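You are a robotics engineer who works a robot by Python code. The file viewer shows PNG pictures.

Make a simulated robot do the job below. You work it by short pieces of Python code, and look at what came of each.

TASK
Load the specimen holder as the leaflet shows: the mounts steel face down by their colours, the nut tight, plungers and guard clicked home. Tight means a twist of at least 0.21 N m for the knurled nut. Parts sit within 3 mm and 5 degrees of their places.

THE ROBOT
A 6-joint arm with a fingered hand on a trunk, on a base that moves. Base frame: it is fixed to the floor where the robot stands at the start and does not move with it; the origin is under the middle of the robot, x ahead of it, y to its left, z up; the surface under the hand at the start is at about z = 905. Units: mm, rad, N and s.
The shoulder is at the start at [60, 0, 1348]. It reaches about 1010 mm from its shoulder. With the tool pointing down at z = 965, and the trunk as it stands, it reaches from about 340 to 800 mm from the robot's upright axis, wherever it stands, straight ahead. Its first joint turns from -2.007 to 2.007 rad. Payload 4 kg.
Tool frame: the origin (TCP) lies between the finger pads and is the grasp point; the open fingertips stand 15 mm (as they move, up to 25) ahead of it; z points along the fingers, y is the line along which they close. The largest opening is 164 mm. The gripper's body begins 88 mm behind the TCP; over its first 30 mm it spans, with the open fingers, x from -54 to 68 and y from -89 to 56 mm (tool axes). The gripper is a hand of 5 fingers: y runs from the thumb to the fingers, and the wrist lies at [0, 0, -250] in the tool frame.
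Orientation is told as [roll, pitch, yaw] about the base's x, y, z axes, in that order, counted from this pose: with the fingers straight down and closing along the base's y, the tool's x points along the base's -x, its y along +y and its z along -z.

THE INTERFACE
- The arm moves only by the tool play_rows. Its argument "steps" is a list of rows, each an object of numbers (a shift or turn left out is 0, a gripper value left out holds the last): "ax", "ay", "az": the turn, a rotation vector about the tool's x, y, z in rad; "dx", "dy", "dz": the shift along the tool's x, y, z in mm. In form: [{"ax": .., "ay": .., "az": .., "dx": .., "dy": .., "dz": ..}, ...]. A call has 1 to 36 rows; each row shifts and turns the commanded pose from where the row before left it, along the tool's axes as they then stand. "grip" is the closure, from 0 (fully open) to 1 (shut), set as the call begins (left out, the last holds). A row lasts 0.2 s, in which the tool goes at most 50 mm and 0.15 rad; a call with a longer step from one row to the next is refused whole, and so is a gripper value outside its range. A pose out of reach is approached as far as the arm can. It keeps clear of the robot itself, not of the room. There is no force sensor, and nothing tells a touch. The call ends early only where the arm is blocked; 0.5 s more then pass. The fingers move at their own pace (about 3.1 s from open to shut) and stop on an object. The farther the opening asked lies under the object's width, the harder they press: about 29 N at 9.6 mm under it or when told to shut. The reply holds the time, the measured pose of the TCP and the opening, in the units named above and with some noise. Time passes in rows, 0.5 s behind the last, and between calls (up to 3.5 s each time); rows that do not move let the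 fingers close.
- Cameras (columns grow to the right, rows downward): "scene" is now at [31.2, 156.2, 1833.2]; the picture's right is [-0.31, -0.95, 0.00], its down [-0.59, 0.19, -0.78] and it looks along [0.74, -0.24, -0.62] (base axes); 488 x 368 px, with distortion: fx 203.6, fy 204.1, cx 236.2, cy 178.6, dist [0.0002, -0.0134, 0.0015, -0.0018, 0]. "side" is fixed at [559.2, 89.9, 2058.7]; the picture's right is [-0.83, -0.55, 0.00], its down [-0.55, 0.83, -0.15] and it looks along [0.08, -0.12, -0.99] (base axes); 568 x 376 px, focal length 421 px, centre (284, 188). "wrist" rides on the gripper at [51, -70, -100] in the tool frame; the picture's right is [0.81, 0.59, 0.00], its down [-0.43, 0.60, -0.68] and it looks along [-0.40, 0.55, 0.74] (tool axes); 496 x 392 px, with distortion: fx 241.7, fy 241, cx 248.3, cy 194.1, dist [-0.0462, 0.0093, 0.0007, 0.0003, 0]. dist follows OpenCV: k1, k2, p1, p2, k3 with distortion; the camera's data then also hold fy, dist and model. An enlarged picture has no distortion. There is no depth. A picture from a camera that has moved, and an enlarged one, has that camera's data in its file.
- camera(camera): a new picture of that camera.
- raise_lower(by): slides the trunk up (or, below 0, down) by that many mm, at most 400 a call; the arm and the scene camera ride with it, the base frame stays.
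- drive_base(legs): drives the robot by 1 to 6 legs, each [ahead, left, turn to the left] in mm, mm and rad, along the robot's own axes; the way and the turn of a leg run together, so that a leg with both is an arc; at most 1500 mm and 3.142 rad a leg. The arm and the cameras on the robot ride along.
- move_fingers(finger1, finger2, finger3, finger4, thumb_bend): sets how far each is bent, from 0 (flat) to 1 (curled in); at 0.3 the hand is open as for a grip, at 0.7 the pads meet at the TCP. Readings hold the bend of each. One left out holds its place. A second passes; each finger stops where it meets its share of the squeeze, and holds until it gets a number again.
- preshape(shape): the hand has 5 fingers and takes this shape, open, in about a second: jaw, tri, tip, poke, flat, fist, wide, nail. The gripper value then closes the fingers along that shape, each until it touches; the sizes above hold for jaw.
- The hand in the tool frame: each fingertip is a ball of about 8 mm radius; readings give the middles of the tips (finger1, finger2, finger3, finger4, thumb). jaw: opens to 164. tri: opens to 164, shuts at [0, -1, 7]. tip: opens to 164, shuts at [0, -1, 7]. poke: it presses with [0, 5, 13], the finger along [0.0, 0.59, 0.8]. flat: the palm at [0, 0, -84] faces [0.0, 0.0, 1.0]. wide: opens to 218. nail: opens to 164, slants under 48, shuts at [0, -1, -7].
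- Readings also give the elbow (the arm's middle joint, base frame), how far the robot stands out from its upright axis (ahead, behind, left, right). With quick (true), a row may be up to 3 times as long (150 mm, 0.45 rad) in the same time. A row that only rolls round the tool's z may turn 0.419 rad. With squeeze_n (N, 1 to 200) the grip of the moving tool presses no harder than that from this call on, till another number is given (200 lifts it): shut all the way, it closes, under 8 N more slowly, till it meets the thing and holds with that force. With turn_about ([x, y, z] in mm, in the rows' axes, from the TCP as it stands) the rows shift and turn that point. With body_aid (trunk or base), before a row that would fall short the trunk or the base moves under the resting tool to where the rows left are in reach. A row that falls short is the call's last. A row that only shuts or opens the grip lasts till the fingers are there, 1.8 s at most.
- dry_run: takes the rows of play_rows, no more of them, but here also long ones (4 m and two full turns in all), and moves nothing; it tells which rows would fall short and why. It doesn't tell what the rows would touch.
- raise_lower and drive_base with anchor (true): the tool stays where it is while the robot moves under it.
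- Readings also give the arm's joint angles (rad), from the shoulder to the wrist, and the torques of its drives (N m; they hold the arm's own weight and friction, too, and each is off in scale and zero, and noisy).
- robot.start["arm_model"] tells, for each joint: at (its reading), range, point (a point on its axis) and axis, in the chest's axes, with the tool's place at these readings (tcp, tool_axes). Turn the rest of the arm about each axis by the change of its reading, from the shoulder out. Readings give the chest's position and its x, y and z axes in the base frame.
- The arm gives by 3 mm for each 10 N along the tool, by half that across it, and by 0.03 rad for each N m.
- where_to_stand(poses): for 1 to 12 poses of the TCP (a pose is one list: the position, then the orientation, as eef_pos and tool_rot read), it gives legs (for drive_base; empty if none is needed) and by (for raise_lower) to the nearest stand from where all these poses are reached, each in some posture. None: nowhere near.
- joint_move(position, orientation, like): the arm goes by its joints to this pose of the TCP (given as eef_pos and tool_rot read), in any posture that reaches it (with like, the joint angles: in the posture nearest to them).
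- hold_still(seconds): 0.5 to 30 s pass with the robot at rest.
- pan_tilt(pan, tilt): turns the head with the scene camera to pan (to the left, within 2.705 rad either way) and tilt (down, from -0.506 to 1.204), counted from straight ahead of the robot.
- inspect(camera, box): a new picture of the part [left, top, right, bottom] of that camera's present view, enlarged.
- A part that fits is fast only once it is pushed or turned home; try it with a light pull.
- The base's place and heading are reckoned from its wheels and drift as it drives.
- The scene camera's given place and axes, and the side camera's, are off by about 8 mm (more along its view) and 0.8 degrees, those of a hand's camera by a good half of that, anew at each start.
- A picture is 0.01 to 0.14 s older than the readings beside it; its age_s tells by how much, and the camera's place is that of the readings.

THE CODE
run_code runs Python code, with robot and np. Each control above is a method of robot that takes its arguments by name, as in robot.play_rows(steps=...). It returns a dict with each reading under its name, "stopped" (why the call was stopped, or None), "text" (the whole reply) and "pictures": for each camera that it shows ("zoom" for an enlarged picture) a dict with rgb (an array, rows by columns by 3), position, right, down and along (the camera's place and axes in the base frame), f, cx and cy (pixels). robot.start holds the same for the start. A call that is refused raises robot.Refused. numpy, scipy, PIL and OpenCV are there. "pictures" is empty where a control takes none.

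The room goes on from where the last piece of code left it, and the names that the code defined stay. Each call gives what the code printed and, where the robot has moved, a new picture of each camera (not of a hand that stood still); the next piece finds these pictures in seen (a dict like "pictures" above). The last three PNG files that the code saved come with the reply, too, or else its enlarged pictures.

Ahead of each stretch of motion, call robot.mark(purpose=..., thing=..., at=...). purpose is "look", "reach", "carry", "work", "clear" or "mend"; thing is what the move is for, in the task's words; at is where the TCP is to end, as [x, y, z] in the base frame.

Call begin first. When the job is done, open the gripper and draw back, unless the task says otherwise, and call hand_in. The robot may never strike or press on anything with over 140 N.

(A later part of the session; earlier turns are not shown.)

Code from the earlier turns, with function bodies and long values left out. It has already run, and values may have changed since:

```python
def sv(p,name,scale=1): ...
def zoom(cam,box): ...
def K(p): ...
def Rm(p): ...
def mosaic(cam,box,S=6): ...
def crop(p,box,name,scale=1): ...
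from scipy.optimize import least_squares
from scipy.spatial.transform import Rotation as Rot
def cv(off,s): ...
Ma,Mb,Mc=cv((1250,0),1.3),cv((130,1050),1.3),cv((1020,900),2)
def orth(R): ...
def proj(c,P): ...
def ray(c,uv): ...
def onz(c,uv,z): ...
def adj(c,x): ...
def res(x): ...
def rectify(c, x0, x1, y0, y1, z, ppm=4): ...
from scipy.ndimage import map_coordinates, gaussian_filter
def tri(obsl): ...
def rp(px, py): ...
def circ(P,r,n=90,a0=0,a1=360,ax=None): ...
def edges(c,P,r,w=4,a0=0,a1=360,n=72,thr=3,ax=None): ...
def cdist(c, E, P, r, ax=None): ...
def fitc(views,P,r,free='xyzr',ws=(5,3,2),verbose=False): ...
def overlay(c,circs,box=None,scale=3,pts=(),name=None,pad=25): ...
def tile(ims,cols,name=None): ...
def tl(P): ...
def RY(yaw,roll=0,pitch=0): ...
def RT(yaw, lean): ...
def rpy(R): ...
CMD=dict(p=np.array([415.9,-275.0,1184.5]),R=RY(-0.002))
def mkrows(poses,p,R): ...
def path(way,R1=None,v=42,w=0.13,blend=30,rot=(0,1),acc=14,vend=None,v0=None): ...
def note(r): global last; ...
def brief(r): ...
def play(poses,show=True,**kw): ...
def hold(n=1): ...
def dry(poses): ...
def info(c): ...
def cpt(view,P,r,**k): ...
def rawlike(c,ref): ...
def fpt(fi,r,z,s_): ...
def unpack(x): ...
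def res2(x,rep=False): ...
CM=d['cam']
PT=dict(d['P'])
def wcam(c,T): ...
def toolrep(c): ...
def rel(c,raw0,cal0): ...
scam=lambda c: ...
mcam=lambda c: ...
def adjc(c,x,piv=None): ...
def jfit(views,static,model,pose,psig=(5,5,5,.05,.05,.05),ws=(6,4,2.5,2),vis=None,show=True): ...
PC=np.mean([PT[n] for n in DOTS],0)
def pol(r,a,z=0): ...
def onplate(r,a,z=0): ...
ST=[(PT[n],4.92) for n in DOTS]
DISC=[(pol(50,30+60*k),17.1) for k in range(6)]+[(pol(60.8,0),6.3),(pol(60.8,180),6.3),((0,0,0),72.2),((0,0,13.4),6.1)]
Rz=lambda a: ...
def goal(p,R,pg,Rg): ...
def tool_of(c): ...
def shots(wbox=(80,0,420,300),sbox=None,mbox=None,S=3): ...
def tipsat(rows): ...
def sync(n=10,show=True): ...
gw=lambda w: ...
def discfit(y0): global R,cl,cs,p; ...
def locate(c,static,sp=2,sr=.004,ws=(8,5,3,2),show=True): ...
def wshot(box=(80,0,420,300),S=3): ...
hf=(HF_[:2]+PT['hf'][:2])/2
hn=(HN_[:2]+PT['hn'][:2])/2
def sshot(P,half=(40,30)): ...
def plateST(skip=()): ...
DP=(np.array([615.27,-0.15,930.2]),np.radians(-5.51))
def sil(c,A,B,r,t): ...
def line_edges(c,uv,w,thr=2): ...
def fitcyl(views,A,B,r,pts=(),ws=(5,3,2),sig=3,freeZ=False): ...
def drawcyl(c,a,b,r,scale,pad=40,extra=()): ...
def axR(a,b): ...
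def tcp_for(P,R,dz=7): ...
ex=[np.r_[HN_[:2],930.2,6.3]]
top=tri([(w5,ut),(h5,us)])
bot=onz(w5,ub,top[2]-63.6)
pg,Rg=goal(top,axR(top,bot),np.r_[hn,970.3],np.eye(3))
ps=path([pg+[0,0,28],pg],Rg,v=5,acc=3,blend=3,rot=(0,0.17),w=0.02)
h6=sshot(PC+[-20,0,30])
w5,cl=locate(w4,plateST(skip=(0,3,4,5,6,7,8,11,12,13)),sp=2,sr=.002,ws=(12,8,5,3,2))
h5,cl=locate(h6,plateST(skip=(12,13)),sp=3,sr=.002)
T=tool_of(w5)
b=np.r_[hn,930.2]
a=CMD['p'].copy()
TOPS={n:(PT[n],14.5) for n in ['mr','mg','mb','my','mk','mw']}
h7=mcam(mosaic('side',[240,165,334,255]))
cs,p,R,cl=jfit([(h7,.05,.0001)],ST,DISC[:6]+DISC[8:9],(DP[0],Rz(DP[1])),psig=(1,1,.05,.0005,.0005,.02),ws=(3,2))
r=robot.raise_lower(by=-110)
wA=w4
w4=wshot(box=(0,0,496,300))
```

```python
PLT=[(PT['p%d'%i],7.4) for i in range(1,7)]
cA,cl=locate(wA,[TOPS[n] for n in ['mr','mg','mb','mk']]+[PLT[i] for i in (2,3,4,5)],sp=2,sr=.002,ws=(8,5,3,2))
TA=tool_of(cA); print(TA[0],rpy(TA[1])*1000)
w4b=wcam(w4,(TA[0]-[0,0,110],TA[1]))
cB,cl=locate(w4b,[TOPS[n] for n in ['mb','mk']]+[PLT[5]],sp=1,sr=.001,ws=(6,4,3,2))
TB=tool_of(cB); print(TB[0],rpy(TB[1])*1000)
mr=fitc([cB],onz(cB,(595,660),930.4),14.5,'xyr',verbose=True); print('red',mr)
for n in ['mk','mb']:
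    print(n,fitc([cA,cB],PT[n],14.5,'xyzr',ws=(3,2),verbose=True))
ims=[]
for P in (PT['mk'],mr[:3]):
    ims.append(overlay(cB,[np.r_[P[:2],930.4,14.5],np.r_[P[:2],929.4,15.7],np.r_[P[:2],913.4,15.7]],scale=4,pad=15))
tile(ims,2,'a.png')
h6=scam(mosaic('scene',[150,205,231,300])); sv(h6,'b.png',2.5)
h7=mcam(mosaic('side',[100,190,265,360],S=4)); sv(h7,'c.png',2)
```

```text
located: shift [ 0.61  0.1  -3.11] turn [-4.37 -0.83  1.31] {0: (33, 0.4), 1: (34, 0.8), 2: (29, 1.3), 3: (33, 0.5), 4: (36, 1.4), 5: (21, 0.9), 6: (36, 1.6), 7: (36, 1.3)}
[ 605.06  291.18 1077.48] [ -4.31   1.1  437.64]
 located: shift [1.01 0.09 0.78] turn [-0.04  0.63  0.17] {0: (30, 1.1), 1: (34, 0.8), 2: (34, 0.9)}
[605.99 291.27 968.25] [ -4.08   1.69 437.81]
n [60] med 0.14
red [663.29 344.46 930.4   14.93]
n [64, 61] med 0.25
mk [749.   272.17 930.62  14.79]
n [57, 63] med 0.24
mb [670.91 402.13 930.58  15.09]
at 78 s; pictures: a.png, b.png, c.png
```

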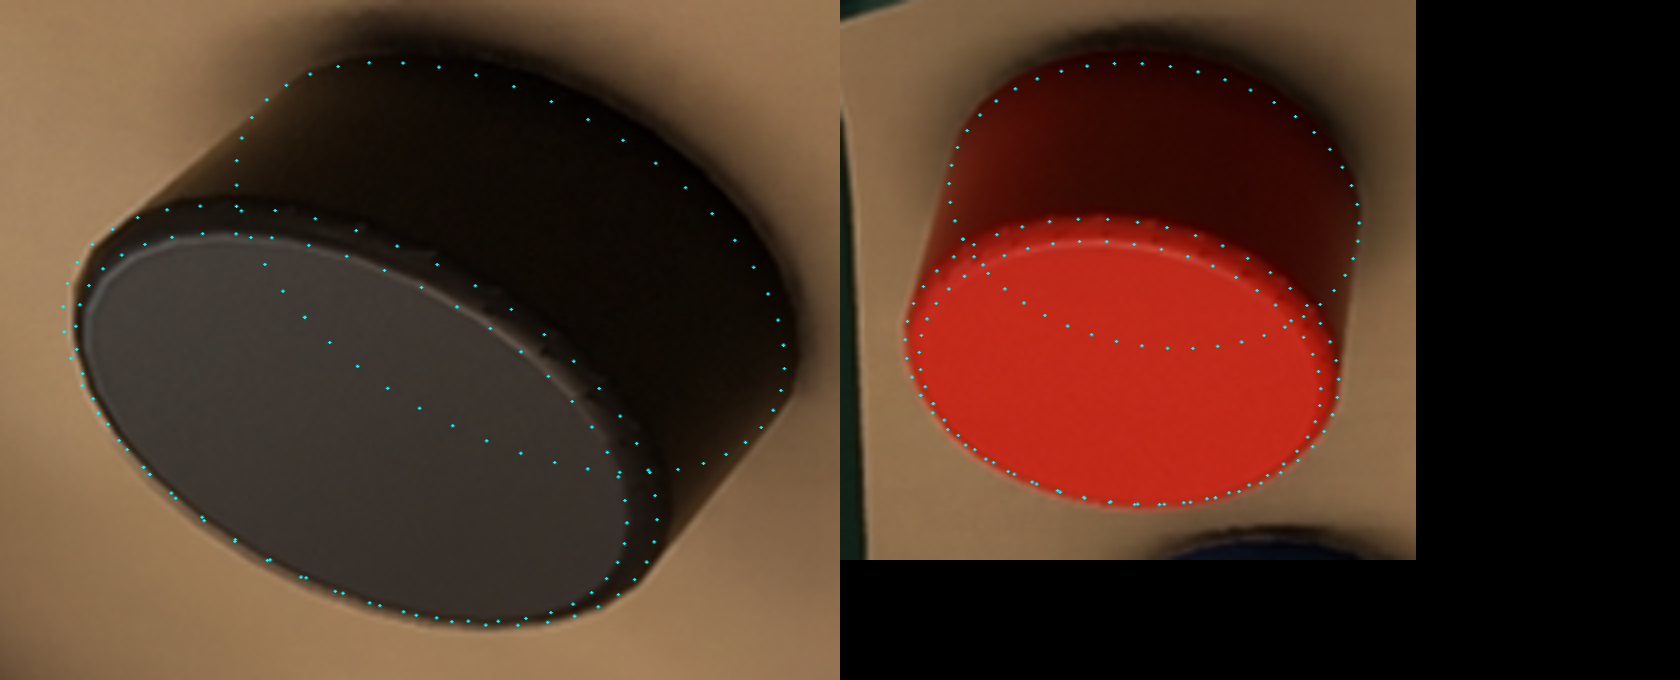

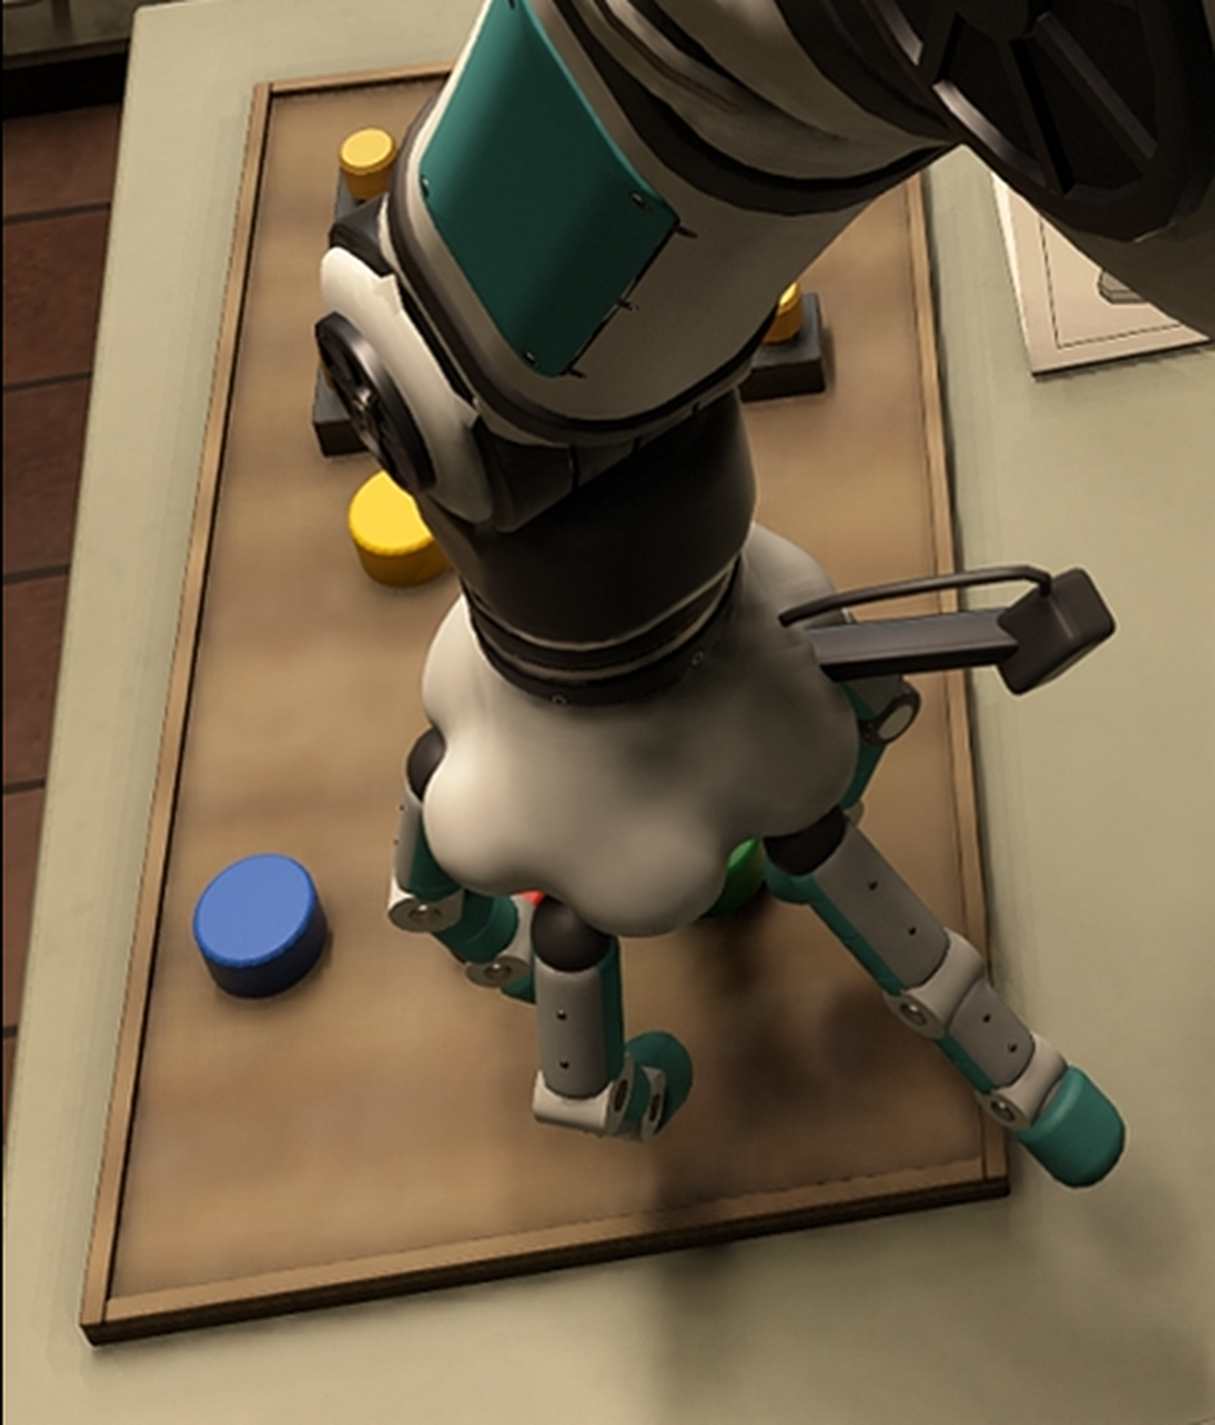

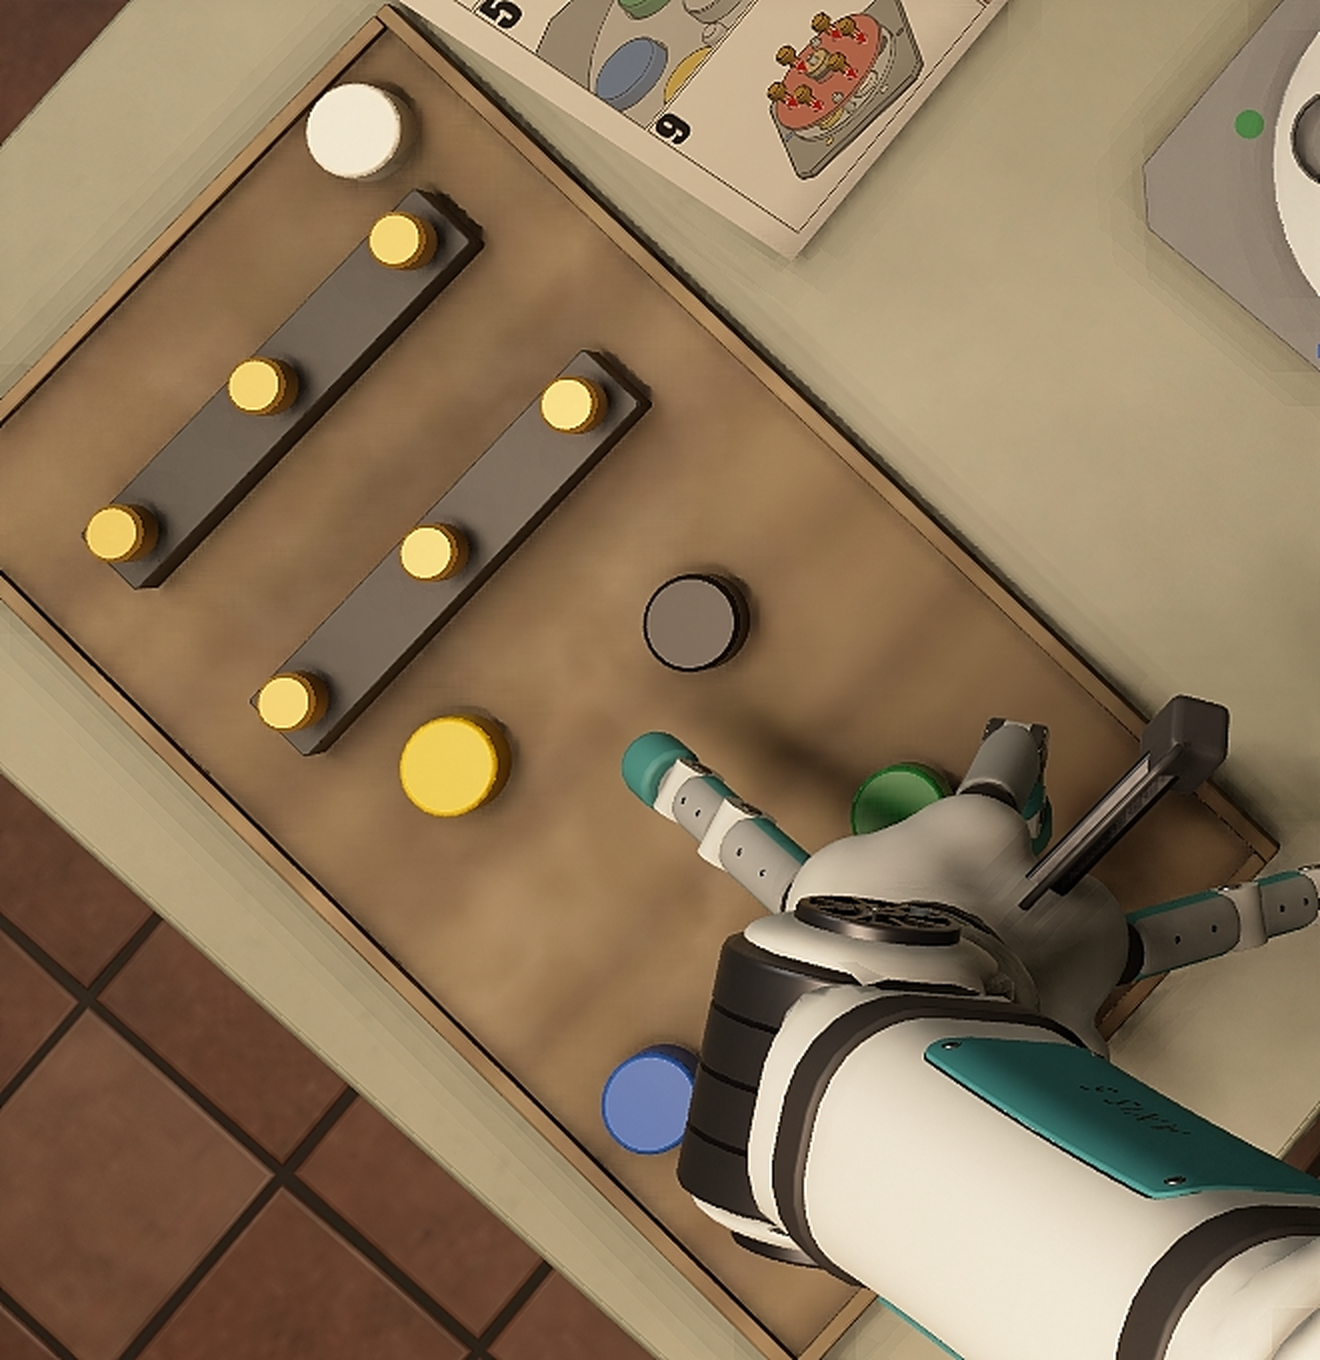

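```python
PT['mr']=np.r_[mr[:2],930.4]
_rt=[8,19.6,33.5,90,118]
_mid=np.array([(51,-36.3),(56,-37.3),(61.6,-39.1),(74.6,-44.9),(83,-52)]); _dis=np.array([(27,-7),(37.5,-7),(49.6,-7.6),(86.4,-12.8),(106,-27)]); _tz=[6.5,6.3,6.4,7,-10]
def finger_sph(fi,rt):
    m=np.array([np.interp(rt,_rt,_mid[:,k]) for k in (0,1)]); d_=np.array([np.interp(rt,_rt,_dis[:,k]) for k in (0,1)]); t=np.array([rt+2.2,np.interp(rt,_rt,_tz)+0.2]); k=np.array([46,-86.])
    L=[(k+(m-k)*u,10 if u<1 else 11.5) for u in np.linspace(0,1,7)]+[(m+(d_-m)*u,9.5 if u<1 else 10.5) for u in np.linspace(0.2,1,5)]+[(d_+(t-d_)*u,10.3 if u<1 else 10) for u in (0.33,0.66,1)]
    return [np.r_[fpt(fi,q[0],q[1],0),r_] for q,r_ in L]
def hand_sph(rt,shape):
    S=[]
    for fi in range(1,6): S+=finger_sph(fi,118 if (shape=='tri' and fi in(1,4)) else rt)
    for a in range(0,360,18):
        for z in (-98,-115): S.append(np.r_[pol(43,a,z),14])
    S+=[np.r_[pol(r_,-54,-110),12] for r_ in (60,75,90)]+[np.r_[pol(102,-54,-108),20],[0,0,-98,14],[0,0,-150,38],[0,0,-185,46],[0,0,-220,48],[0,0,-250,52]]
    return np.array(S,float)
LB=np.array([795.3,157.0,908.6]); RB=np.array([760.3,-260.8,908.6]); le=(LB-RB)/np.linalg.norm(LB-RB); ln=np.array([le[1],-le[0],0]); lu=ln*0.5+np.array([0,0,0.866]); lw=np.linalg.norm(LB-RB)
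def d_leaf(X):
    q=X-RB; a=q@le; b=q@lu; c=q@np.cross(le,lu)
    d1=np.sqrt(np.maximum(np.maximum(-a,a-lw),0)**2+np.maximum(np.maximum(-b,b-297),0)**2+np.maximum(np.abs(c)-2,0)**2)
    n=q@ln; up=q@(-ln*0.866+np.array([0,0,.5]))   # the wedge of its stand
    d2=np.linalg.norm(np.maximum(np.stack([np.maximum(12-a,a-lw+12),up,n-175]),0),axis=0)
    return np.minimum(d1,d2)
def d_cyl(X,c): 
    dr=np.hypot(X[:,0]-c[0],X[:,1]-c[1])-c[2]; dz=X[:,2]-c[3]
    return np.where((dr<0)&(dz<0),np.maximum(dr,dz),np.hypot(np.maximum(dr,0),np.maximum(dz,0)))
def d_box(X,b):
    A,B,hw,ex,top=b; u=(B-A)/np.linalg.norm(B-A); q=X[:,:2]-A; a=q@u; s_=q@[-u[1],u[0]]
    D=np.stack([np.maximum(-ex-a,a-np.linalg.norm(B-A)-ex),np.abs(s_)-hw,X[:,2]-top]); return np.where(D.max(0)<0,D.max(0),np.linalg.norm(np.maximum(D,0),axis=0))
POCK={n:(DP[0]+Rz(DP[1])@pol(50,a))[:2] for n,a in dict(mr=-30,mk=-90,mw=-150,my=150,mb=90,mg=30).items()}
CYL=dict(stud=(615.6,-.15,5,1010.3),hub=(615.3,-.2,14.8,943.8),df=(*hf,5,973),dn=(*hn,5,973))
for n in POCK: CYL[n]=(*PT[n][:2],16,930.4)
for i in range(1,7): CYL['p%d'%i]=(*PT['p%d'%i][:2],9.2,949.5)
BOX=dict(rack1=(PT['p1'][:2],PT['p3'][:2],15,15,933),rack2=(PT['p4'][:2],PT['p6'][:2],15,15,933))
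def clear(p,R,rt,shape,skip=(),all_=False):
    S=hand_sph(rt,shape); X=p+S[:,:3]@R.T; o={'leaf':(d_leaf(X)-S[:,3]).min()}
    for n,c in CYL.items():
        if n not in skip: o[n]=(d_cyl(X,c)-S[:,3]).min()
    for n,b in BOX.items():
        if n not in skip: o[n]=(d_box(X,b)-S[:,3]).min()
    if all_: return {k:round(v,1) for k,v in sorted(o.items(),key=lambda kv:kv[1])[:4]}
    n=min(o,key=o.get); return o[n],n
def scan(P,rts,shape,skip,lean=(0,0),yaws=range(-250,80,10),ups=(0,15,30,50,70)):
    out=[]
    for y in yaws:
        R=RT(np.radians(y),lean); out.append((y,*min(clear(tcp_for(P,R,6.4)+[0,0,u],R,rt,shape,skip) for rt in rts for u in ups)))
    print('  '+' '.join('%d:%.0f%s'%(y,v,'' if v>6 else n) for y,v,n in out))
for n in POCK:
    print('pick',n); scan(np.r_[PT[n][:2],925.9],(22,30),'tri',(n,),lean=(-.05,.1) if n=='mw' else (0,0))
sv_=dict(CYL)
for n in POCK: CYL[n]=(*POCK[n],16,940.4)
for n in POCK:
    print('place',n); scan(np.r_[POCK[n],940.8],(21,27),'tri',(n,))
CYL=sv_
```

```text
pick mr
  -250:5mg -240:-1mg -230:-4mg -220:-5mg -210:-3mg -200:-4mb -190:-5mb -180:-5mb -170:-2mb -160:-4mg -150:-5mg -140:-4mg -130:1mg -120:7 -110:14 -100:20 -90:17 -80:10 -70:3mb -60:-2mb -50:-5mb -40:-5mb -30:-4mb -20:-3mg -10:-5mg 0:-4mg 10:-1mg 20:-5mb 30:-5mb 40:-4mb 50:-0mb 60:6 70:13
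pick mk
  -250:11 -240:15 -230:9 -220:10 -210:2mr -200:2mr -190:5mr -180:5p5 -170:0rack2 -160:-2p6 -150:-9p6 -140:6rack2 -130:6rack2 -120:7 -110:10 -100:13 -90:11 -80:8 -70:5mr -60:2mr -50:2mr -40:4leaf -30:6 -20:7 -10:8 0:12 10:13 20:15 30:7 40:5rack2 50:-1rack2 60:-9p6 70:-2p6
pick mw
  -250:-16rack1 -240:-14rack1 -230:-7rack1 -220:-1rack1 -210:3rack2 -200:-9rack2 -190:-12rack2 -180:-12p4 -170:-9rack2 -160:-7rack1 -150:-10rack1 -140:-13rack1 -130:-16rack1 -120:-16p1 -110:-16rack1 -100:-14rack1 -90:-12rack1 -80:-12leaf -70:-12leaf -60:-12leaf -50:-12rack2 -40:-11rack2 -30:-14p4 -20:-4rack1 -10:-11leaf 0:-20leaf 10:-20leaf 20:-20leaf 30:-20leaf 40:-20leaf 50:-20leaf 60:-13leaf 70:-13rack1
pick my
  -250:-9p6 -240:-7rack2 -230:-2rack2 -220:-1rack1 -210:-1rack1 -200:-8p3 -190:-0rack1 -180:-4rack2 -170:-8rack2 -160:-9rack2 -150:-11rack2 -140:-12rack2 -130:-12rack2 -120:-13p6 -110:-12p6 -100:-8rack2 -90:-8rack2 -80:-10rack2 -70:-12rack2 -60:-12rack2 -50:-13p6 -40:-13p6 -30:-8rack2 -20:-5rack2 -10:-1rack1 0:-1rack1 10:-1p3 20:-6p3 30:-1rack2 40:-6rack2 50:-8rack2 60:-10rack2 70:-11rack2
pick mb
  -250:3mr -240:-2mr -230:-5mr -220:-5mr -210:-4mr -200:1mr -190:8 -180:4mr -170:-1mr -160:-5mr -150:-5mr -140:-4mr -130:-0mr -120:6 -110:13 -100:20 -90:4mg -80:2mg -70:2mg -60:16 -50:14 -40:7 -30:1mr -20:-4mr -10:-5mr 0:-5mr 10:-2mr 20:4mr 30:10 40:17 50:9 60:2mg 70:2mg
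pick mg
  -250:2mb -240:16 -230:16 -220:9 -210:2mr -200:-3mr -190:-5mr -180:-4mr -170:-1mr -160:4mr -150:11 -140:18 -130:9 -120:2mb -110:2mb -100:9 -90:18 -80:11 -70:5mr -60:-1mr -50:-4mr -40:-5mr -30:-3mr -20:2mr -10:8 0:6 10:0mr 20:-4mr 30:-5mr 40:-4mr 50:1mr 60:7 70:14
place mr
  -250:-4hub -240:-5df -230:-10df -220:-14df -210:-9df -200:-5mk -190:-5mg -180:-11dn -170:-4mg -160:-1mg -150:-1hub -140:-6hub -130:-11stud -120:-10stud -110:-6hub -100:-3df -90:-8df -80:-13df -70:-11df -60:-6df -50:-5mg -40:-9dn -30:-5mg -20:-7df -10:-12df 0:-12df 10:-8hub 20:-13stud 30:-7hub 40:-5mg 50:-3mg 60:-4mk 70:-5mk
place mk
  -250:-5mr -240:-5mr -230:-4mr -220:-1mr -210:-1hub -200:-6hub -190:-11stud -180:-10stud -170:-6hub -160:-1hub -150:-1mw -140:-5mw -130:-5mw -120:-5mw -110:-5mr -100:-5mr -90:-5mr -80:-2mr -70:1hub -60:-4hub -50:-8stud -40:-13stud -30:-7hub -20:-5mr -10:-3mr 0:-4mw 10:-5mw 20:-7hub 30:-14stud 40:-7hub 50:-4hub 60:1hub 70:-3mw
place mw
  -250:-11stud -240:-10stud -230:-5hub -220:-1hub -210:-1my -200:-5my -190:-12df -180:-5my -170:-5dn -160:-10dn -150:-14dn -140:-9dn -130:-4dn -120:-4hub -110:-8hub -100:-13stud -90:-7hub -80:-5mk -70:-3mk -60:-4my -50:-5my -40:-7hub -30:-14stud -20:-8dn -10:-13dn 0:-11dn 10:-6dn 20:-5my 30:-7df 40:-5my 50:-7dn 60:-12dn 70:-12dn
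place my
  -250:-12dn -240:-7dn -230:-5mw -220:-9df -210:-5mw -200:-7dn -190:-12dn -180:-13dn -170:-8dn -160:-13stud -150:-7hub -140:-5mw -130:-3mw -120:-4mb -110:-5mb -100:-7hub -90:-14stud -80:-7hub -70:-4hub -60:-5dn -50:-10dn -40:-14dn -30:-10dn -20:-5mb -10:-5mw 0:-11df 10:-4mw 20:-1mw 30:-1hub 40:-6hub 50:-11stud 60:-10stud 70:-5hub
place mb
  -250:1hub -240:-4hub -230:-8hub -220:-14stud -210:-7hub -200:-5my -190:-3my -180:-4mg -170:-5mg -160:-7hub -150:-14stud -140:-7hub -130:-4hub -120:1hub -110:-3mg -100:-5mg -90:-5mg -80:-5mg -70:-5my -60:-5my -50:-4my -40:-1my -30:-1hub -20:-6hub -10:-11stud 0:-10stud 10:-5hub 20:-1hub 30:-1mg 40:-5mg 50:-5mg 60:-5mg 70:-5my
place mg
  -250:-3mb -240:-4mr -230:-5mr -220:-7hub -210:-14stud -200:-8df -190:-13df -180:-11df -170:-7df -160:-5mr -150:-8dn -140:-5mr -130:-7df -120:-12df -110:-12df -100:-8df -90:-3df -80:-6hub -70:-11stud -60:-10stud -50:-6hub -40:-1hub -30:-1mr -20:-5mr -10:-11dn 0:-5mr 10:-5mb 20:-10df 30:-13df 40:-9df 50:-5df 60:-4hub 70:-8hub
at 78 s; pictures: none, as the robot has not moved
```

```python
c14=cv((0,0),1.4)
for nm,a_,b_ in [('rack2 top near corner',(133,291),(764,436)),('rack2 top far corner',(24,295),(712,381)),('rack2 foot',(180,268),(778,433)),('rack1 top near left',(200,805),(277,612)),('rack1 foot',(229,772),(298,611))]:
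    P=tri([(cA,c14(*a_)),(CM['M0'],Mb(*b_))]); print(nm,P,proj(cA,P)-c14(*a_))
print('wall top',tri([(cA,c14(1266,55)),(CM['M0'],Mb(1377,879))]),'floor corner',tri([(cB,(961,123)),(cA,c14(1237,64))]))
for q in [(516,66),(78,524),(926,1361),(1368,870)]: print('inner wall corner',onz(CM['M0'],Mb(*q),916))
im=rectify(CM['M0'],760,1010,140,400,930.4,5); sv(im,'a.png')
```

```text
rack2 top near corner [805.86 224.27 928.35] [1.46 2.3 ]
rack2 top far corner [831.88 219.76 927.45] [0.15 0.22]
rack2 foot [806.44 223.46 910.05] [0.19 0.32]
rack1 top near left [908.24 364.96 928.29] [-0.13 -0.09]
rack1 foot [907.48 364.43 912.15] [0.16 0.11]
wall top [548.66 230.32 920.34] floor corner [552.82 232.75 903.76]
inner wall corner [956.72 170.44 916.  ]
inner wall corner [987.   382.23 916.  ]
inner wall corner [585.08 443.12 916.  ]
inner wall corner [552.87 230.64 916.  ]
at 78 s; pictures: a.png
```

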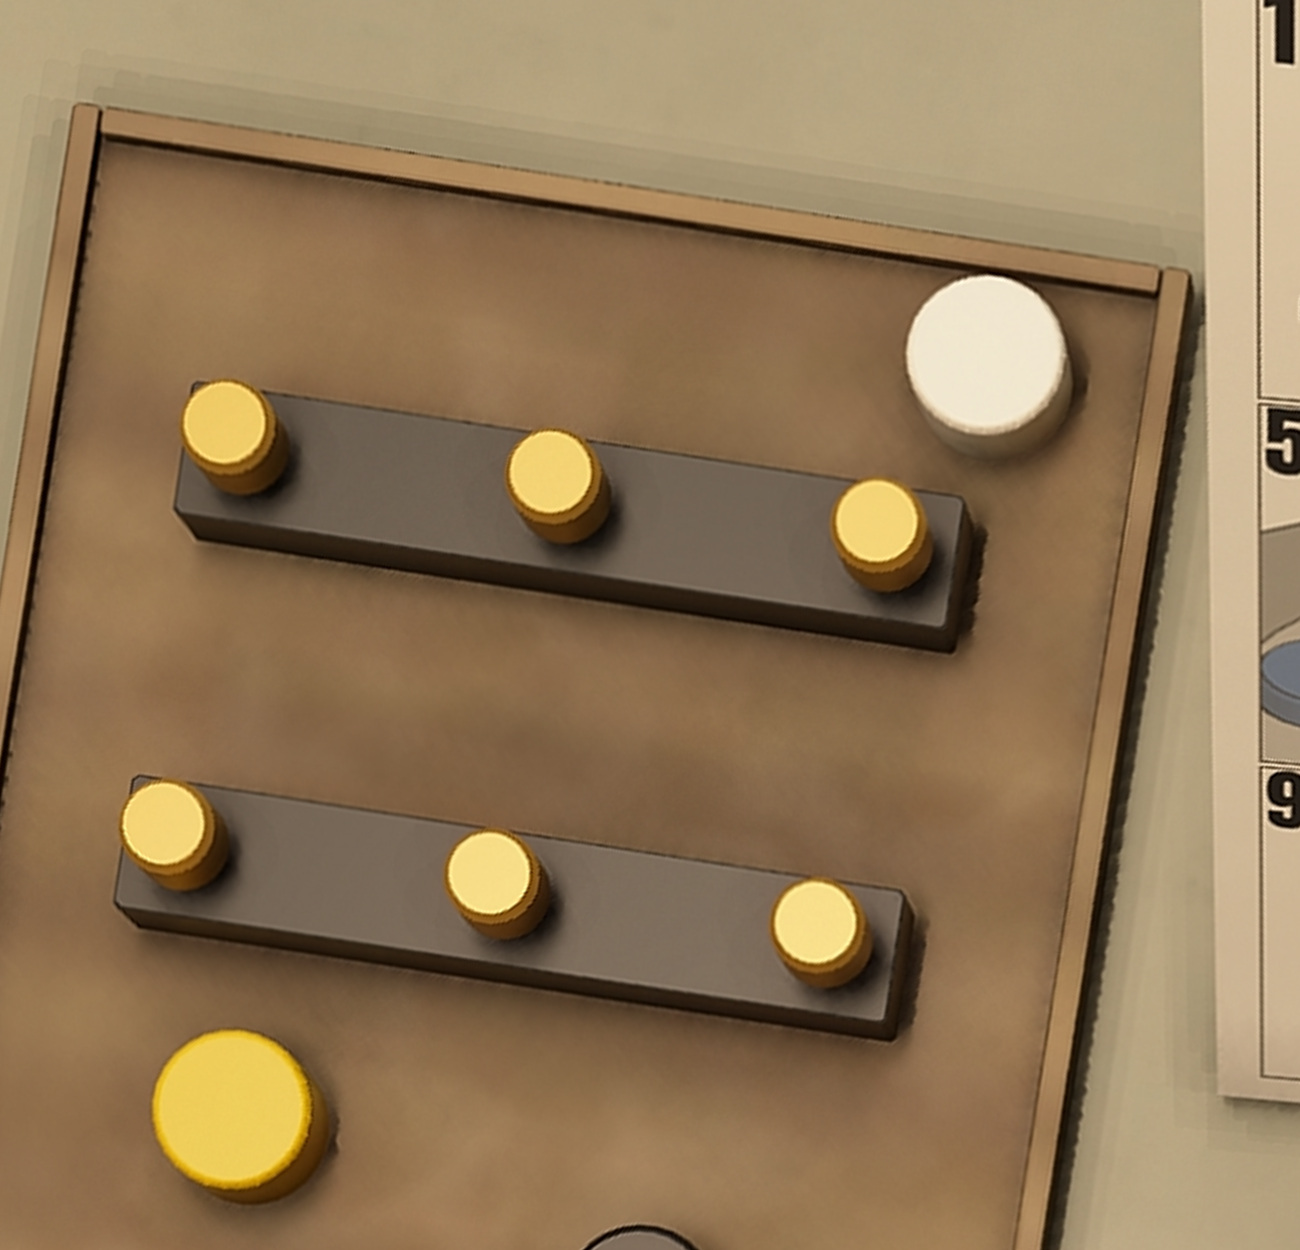

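```python
BOX=dict(rack1=(PT['p1'][:2],PT['p3'][:2],13,13,928.3),rack2=(PT['p4'][:2],PT['p6'][:2],13,13,928.3))
CYL['mr']=(*PT['mr'][:2],16,930.4)
CMD['p']=np.array([605.8,291.2,968.3]); CMD['R']=RY(0.4375)
def pathclear(ps,rt,shape,skip=()):
    pp=[(CMD['p'],CMD['R'])]+list(ps); best=(99,None,None)
    for i in range(len(pp)-1):
        for u in (0.33,0.66,1):
            v,n=clear(pp[i][0]*(1-u)+pp[i+1][0]*u,pp[i][1] if u<0.5 else pp[i+1][1],rt,shape,skip)
            if v<best[0]: best=(round(float(v),1),n,i)
    return best
Rg=RY(np.radians(64)); tg=tcp_for(np.r_[PT['mr'][:2],925.6],Rg,6.4)
ps=path([tg+[0,0,34],tg],Rg,v=22,acc=8,blend=14,rot=(0,0.7)); print(len(ps),pathclear(ps,30,'tri'),dry(ps))
robot.mark(purpose='reach',thing='red mount',at=tg.tolist())
r=play(ps)
def inhand(w,P0,r=14.85,z=None):
    """top face of a mount, relative to the tool pose of the picture"""
    x=fitc([w],P0,r,'xy',ws=(10,6,3)); x=fitc([w],x[:3],r,'xyz',ws=(3,2),verbose=True); T=tool_of(w)
    print(' top',x[:3],'in tool',T[1].T@(x[:3]-T[0])); return x
w4=wshot(box=(130,80,370,270),S=4); x=inhand(w4,PT['mr'])
overlay(w4,[x,np.r_[x[:2],x[2]-1,15.9],np.r_[x[:2],x[2]-18.5,15.9]],box=[0,0,960,760],scale=1.3,name='a.png');
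```

```text
9 (6.2, 'mr', 8) every row is in reach
fingertips at the last pose, as now bent (base frame): [[645.0, 231.0, 943.0], [631.0, 341.0, 926.0], [646.0, 374.0, 926.0], [743.0, 433.0, 944.0], [689.0, 333.0, 927.0]]
t 80.2 stopped None pos [660.2, 346.0, 933.1] cmd [663.3 344.5 932. ] rot [0.0, 0.003, 1.123] cmdrot [0.0, 0.0, 1.117] w 45.4 q [-0.466, 0.654, 0.0, 1.883, -0.003, 0.604, -2.224] tq [-0.72, -21.69, 0.88, -5.7, -0.12, -0.15, 0.15]
n [9] med 0.2
 top [663.55 348.48 928.23] in tool [-3.73  1.53  3.77]
at 80 s; pictures: scene, wrist, side, a.png
```

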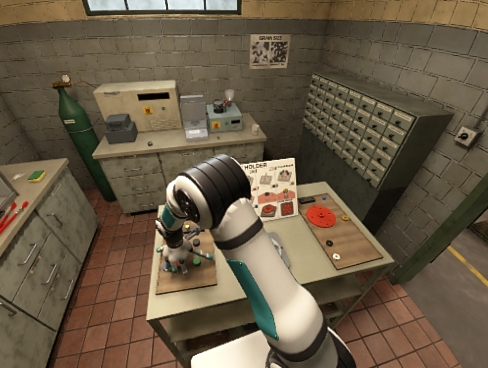

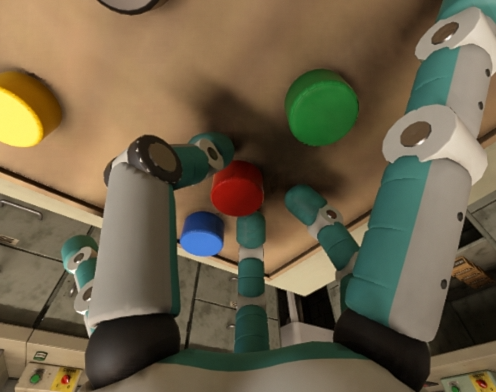

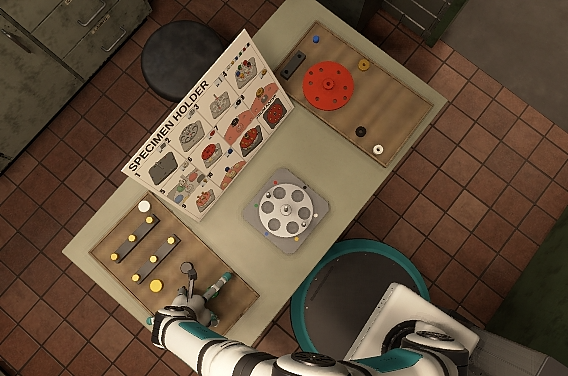

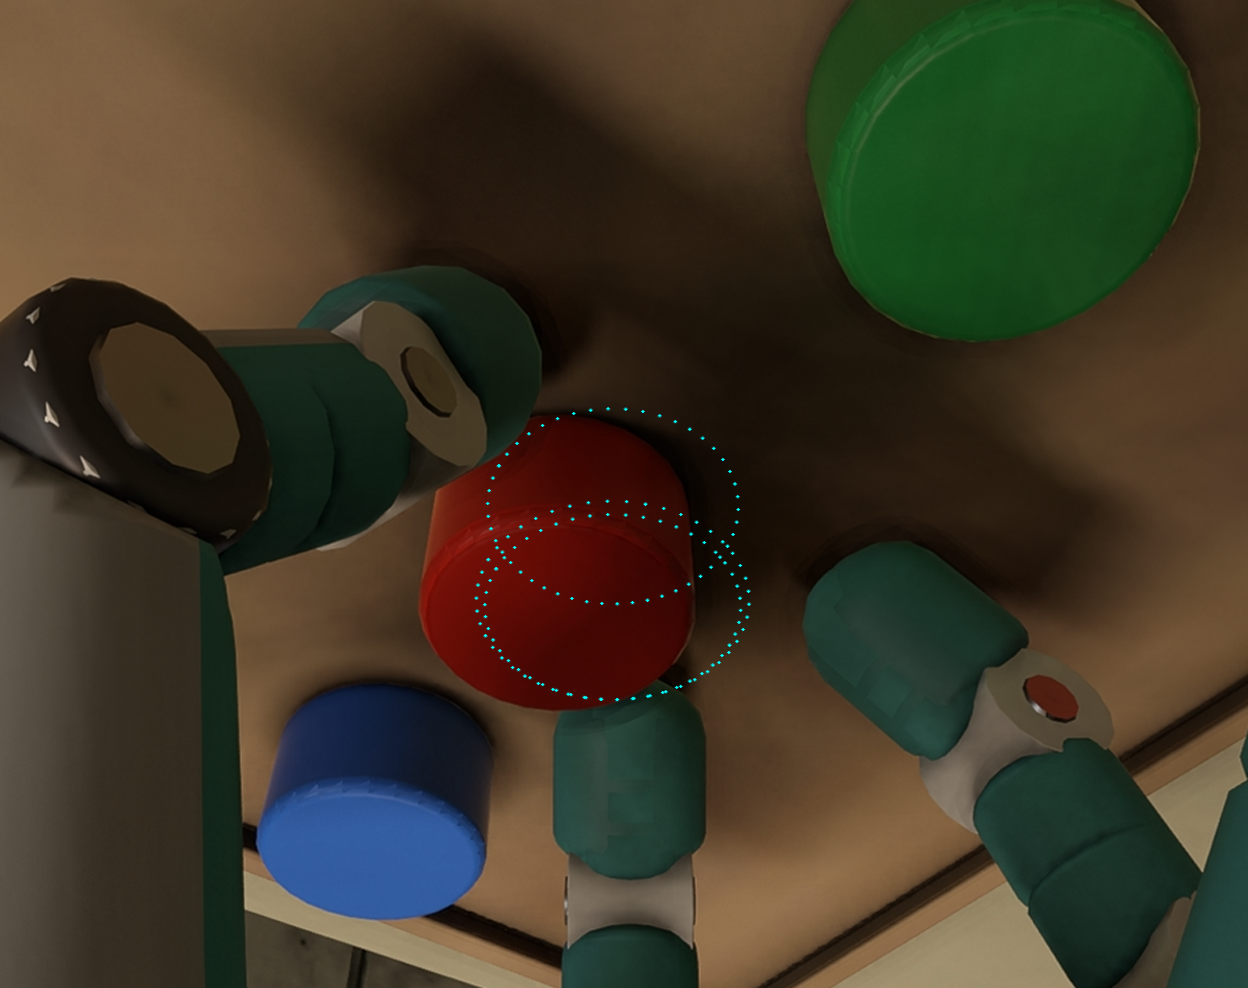

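```python
TOPS={n:(PT[n],14.85) for n in ['mr','mg','mb','my','mk','mw']}
w4=wshot(box=(0,30,400,280),S=4)
c2,cl=locate(w4,[TOPS[n] for n in ['mg','mb','my']],sp=1,sr=.0015,ws=(12,8,5,3,2)); T=tool_of(c2); print(T[0],rpy(T[1])*1000)
x=inhand(c2,onz(c2,np.array([557,615])/1.3+[130*4,50*4],930.4))
overlay(c2,cl+[x,np.r_[x[:2],x[2]-1,15.9],np.r_[x[:2],x[2]-18.5,15.9]],box=[0,0,1600,1000],scale=1,name='a.png');
```

```text
located: shift [ 0.52 -1.24  1.1 ] turn [0.24 3.9  1.51] {0: (25, 1.0), 1: (15, 0.7), 2: (13, 1.3)}
[663.28 343.17 933.31] [   3.61    1.49 1118.52]
n [33] med 0.72
 top [670.26 349.2  932.22] in tool [-8.47 -3.64  1.06]
at 80 s; pictures: a.png
```

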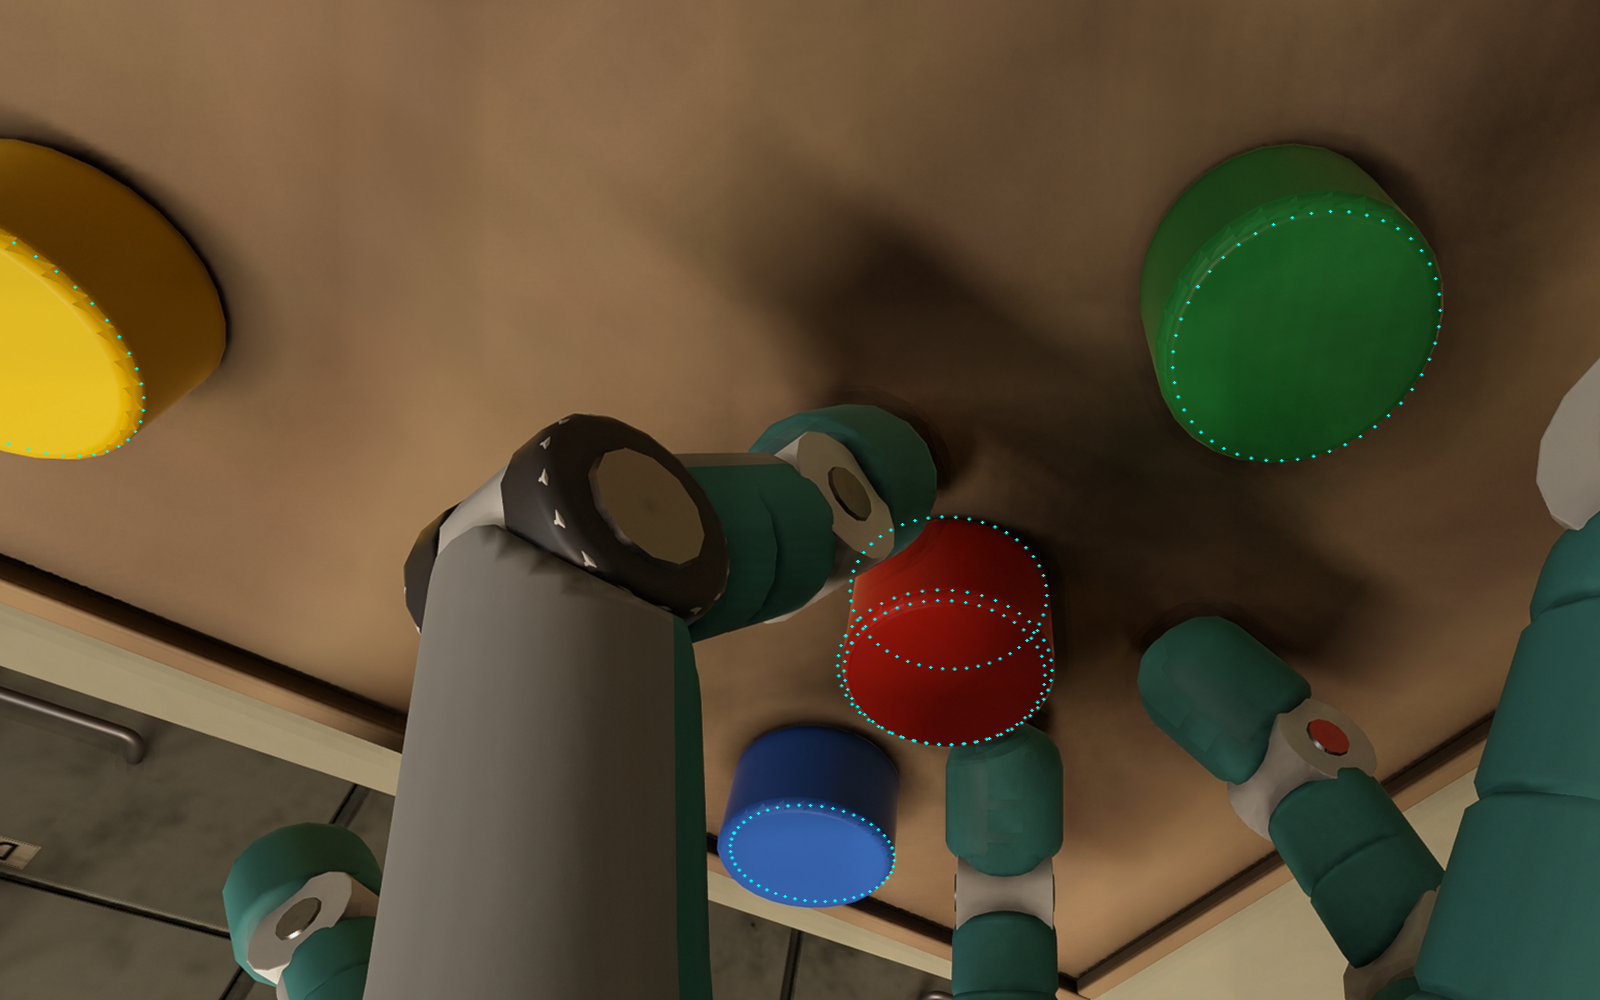

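```python
from scipy.spatial import ConvexHull
def prof_pts(prof,P,R,n=64):
    a=np.linspace(0,2*np.pi,n,endpoint=False); D=np.stack([np.cos(a),np.sin(a),0*a],-1)
    return np.concatenate([P+(D*r_+[0,0,z])@R.T for z,r_ in prof])
def feat(c):
    if '_g' not in c:
        f=gaussian_filter(c['rgb'].astype(np.float32),(0.7,0.7,0))+6; s_=f.sum(-1,keepdims=True)
        c['_g']=np.concatenate([f/s_*250,np.log(s_)*28],-1)
    return c['_g']
def sil_edges(c,U,w,n=90,thr=1.2):
    Hh=U[ConvexHull(U).vertices]; Hh=np.vstack([Hh,Hh[:1]]); sl=np.r_[0,np.cumsum(np.linalg.norm(np.diff(Hh,axis=0),axis=1))]
    t=np.linspace(0,sl[-1],n,endpoint=False); ip=lambda t:np.stack([np.interp(t%sl[-1],sl,Hh[:,k]) for k in (0,1)],-1)
    uv=ip(t); tg=ip(t+2)-ip(t-2); tg/=np.linalg.norm(tg,axis=1,keepdims=True); nn=np.stack([tg[:,1],-tg[:,0]],-1)
    nn*=np.sign(((uv-U.mean(0))*nn).sum(1))[:,None]
    ss=np.arange(-w-0.5,w+0.51,0.25); Q=uv[:,None]+nn[:,None]*ss[None,:,None]; G=feat(c)
    v=np.stack([map_coordinates(G[...,k],[Q[...,1],Q[...,0]],order=1,mode='nearest') for k in range(4)],-1)
    g=np.linalg.norm(v[:,4:]-v[:,:-4],axis=-1); s2=ss[2:-2]; E=[];N=[]; H,W=G.shape[:2]
    for i in range(n):
        j=np.argmax(g[i])
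        if 0<j<len(s2)-1 and g[i,j]>thr and 3<uv[i,0]<W-3 and 3<uv[i,1]<H-3:
            m=(g[i]>0.7*g[i,j])&(np.abs(s2-s2[j])<=1.5); wv=(g[i]-0.7*g[i,j])*m; E.append(uv[i]+nn[i]*(wv@s2)/wv.sum()); N.append(nn[i])
    return np.array(E).reshape(-1,2),np.array(N).reshape(-1,2)
def fitsil(views,proff,P,R=np.eye(3),sig=(5,5,5,.05,.05),par=(),psg=(),ws=(10,6,3,2),circs=(),show=True):
    """outline of a turned part; proff(*par) gives its profile; circs: extra (z,r) circles seen on it"""
    P=np.array(P,float); x=np.zeros(5+len(par)); sg=np.r_[sig,psg]
    def st(x): return P+x[:3],Rot.from_rotvec([x[3],x[4],0]).as_matrix()@R,proff(*(np.array(par)+x[5:]))
    for w in ws:
        p_,R_,pr=st(x); Es=[];Cs=[]
        for c in views:
            ww=w if c['f']/np.linalg.norm(p_-c['position'])>3 else max(1.5,w/2.5)
            Es.append(sil_edges(c,proj(c,prof_pts(pr,p_,R_)),ww))
            Cs.append([edges(c,p_+R_[:,2]*z,r_,min(ww,4),n=48,ax=R_[:,2]) for z,r_ in circs])
        def f(x):
            p_,R_,pr=st(x); X=prof_pts(pr,p_,R_); o=[]
            for c,(E,N),cc in zip(views,Es,Cs):
                if len(E): o.append((E*N).sum(1)-(N@proj(c,X).T).max(1))
                o+=[cdist(c,e,p_+R_[:,2]*z,r_,R_[:,2]) for e,(z,r_) in zip(cc,circs)]
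            o=np.concatenate(o); f.o=o; sc=max(0.6,w/4)
            return np.r_[np.sign(o)*np.sqrt(np.log1p((o/sc)**2))*0.7,x/sg]
        x=least_squares(f,x,x_scale=sg,max_nfev=30).x
    p_,R_,pr=st(x); f(x)
    if show: print(' fit',p_,'tilt deg',np.degrees(R_[:2,2]),'par',np.array(par)+x[5:],'n',len(f.o),'in',int((np.abs(f.o)<1).sum()))
    return p_,R_,pr
def drawsil(c,p_,R_,pr,scale=3,pad=25,extra=()):
    return overlay(c,[np.r_[p_+R_[:,2]*z,r_,R_[:,2]] for z,r_ in pr]+list(extra),scale=scale,pad=pad)
mprof=lambda r_=15.9,h=19.5:[(0,r_-1.05),(-1,r_),(-h+1,r_),(-h,r_-1)]
ims=[]
for n in ['mg','mb']:
    o=fitsil([c2],mprof,PT[n],sig=(3,3,.05,1e-4,1e-4),par=(15.9,19.5),psg=(1,2)); ims.append(drawsil(c2,*o,scale=2))
o=fitsil([c2],mprof,[671.3,350.3,930.4],sig=(3,3,.05,1e-4,1e-4),par=(15.9,19.5),psg=(1,2)); ims.append(drawsil(c2,*o,scale=2))
tile(ims,3,'a.png')
for n in ['mg','mb','my','mk','mw']:
    fitsil([CM['M0'],CM['S0']],mprof,PT[n],sig=(3,3,.5,1e-4,1e-4),par=(15.9,19.5),psg=(1,2),ws=(5,4))
```

```text
fit [657.32 284.49 930.36] tilt deg [ 0. -0.] par [16.09 18.34] n 81 in 76
 fit [671.46 405.42 930.41] tilt deg [ 0. -0.] par [16.01 20.17] n 83 in 76
 fit [668.75 350.79 930.4 ] tilt deg [0. 0.] par [16.09 19.89] n 83 in 66
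 fit [656.66 284.48 930.84] tilt deg [0. 0.] par [15.79 18.14] n 169 in 164
 fit [671.01 403.15 930.79] tilt deg [0. 0.] par [15.81 17.98] n 168 in 164
 fit [788.52 354.02 930.83] tilt deg [ 0. -0.] par [16.13 18.25] n 163 in 155
 fit [749.31 272.06 930.83] tilt deg [ 0. -0.] par [15.71 18.18] n 170 in 163
 fit [939.76 203.   930.83] tilt deg [-0.  0.] par [15.84 19.53] n 148 in 145
at 80 s; pictures: none, as the robot has not moved
```

```python
MP_=lambda: mprof(15.95,18.1)
for n,P in dict(mg=[656.66,284.48],mb=[671.0,403.15],my=[788.5,354.0],mk=[749.3,272.06],mw=[939.7,203.0]).items(): PT[n]=np.r_[P,930.7]
for n in ['mg','mb']: o=fitsil([w4],MP_,PT[n],sig=(3,3,3,1e-4,1e-4)); print(n,o[0]-PT[n])
o=fitsil([w4],MP_,[668.5,351.5,930.7],sig=(3,3,1.5,1e-4,1e-4)); sv(drawsil(w4,*o,scale=3),'a.png')
d_=o[0]-CMD['p']; print('rel',d_)
```

```text
fit [657.8  285.53 930.01] tilt deg [0. 0.] par [] n 81 in 73
mg [ 1.14  1.05 -0.69]
 fit [672.96 399.3  933.84] tilt deg [ 0. -0.] par [] n 66 in 57
mb [ 1.96 -3.85  3.14]
 fit [670.19 349.39 931.85] tilt deg [-0. -0.] par [] n 62 in 46
rel [ 6.9   4.93 -0.15]
at 80 s; pictures: a.png
```

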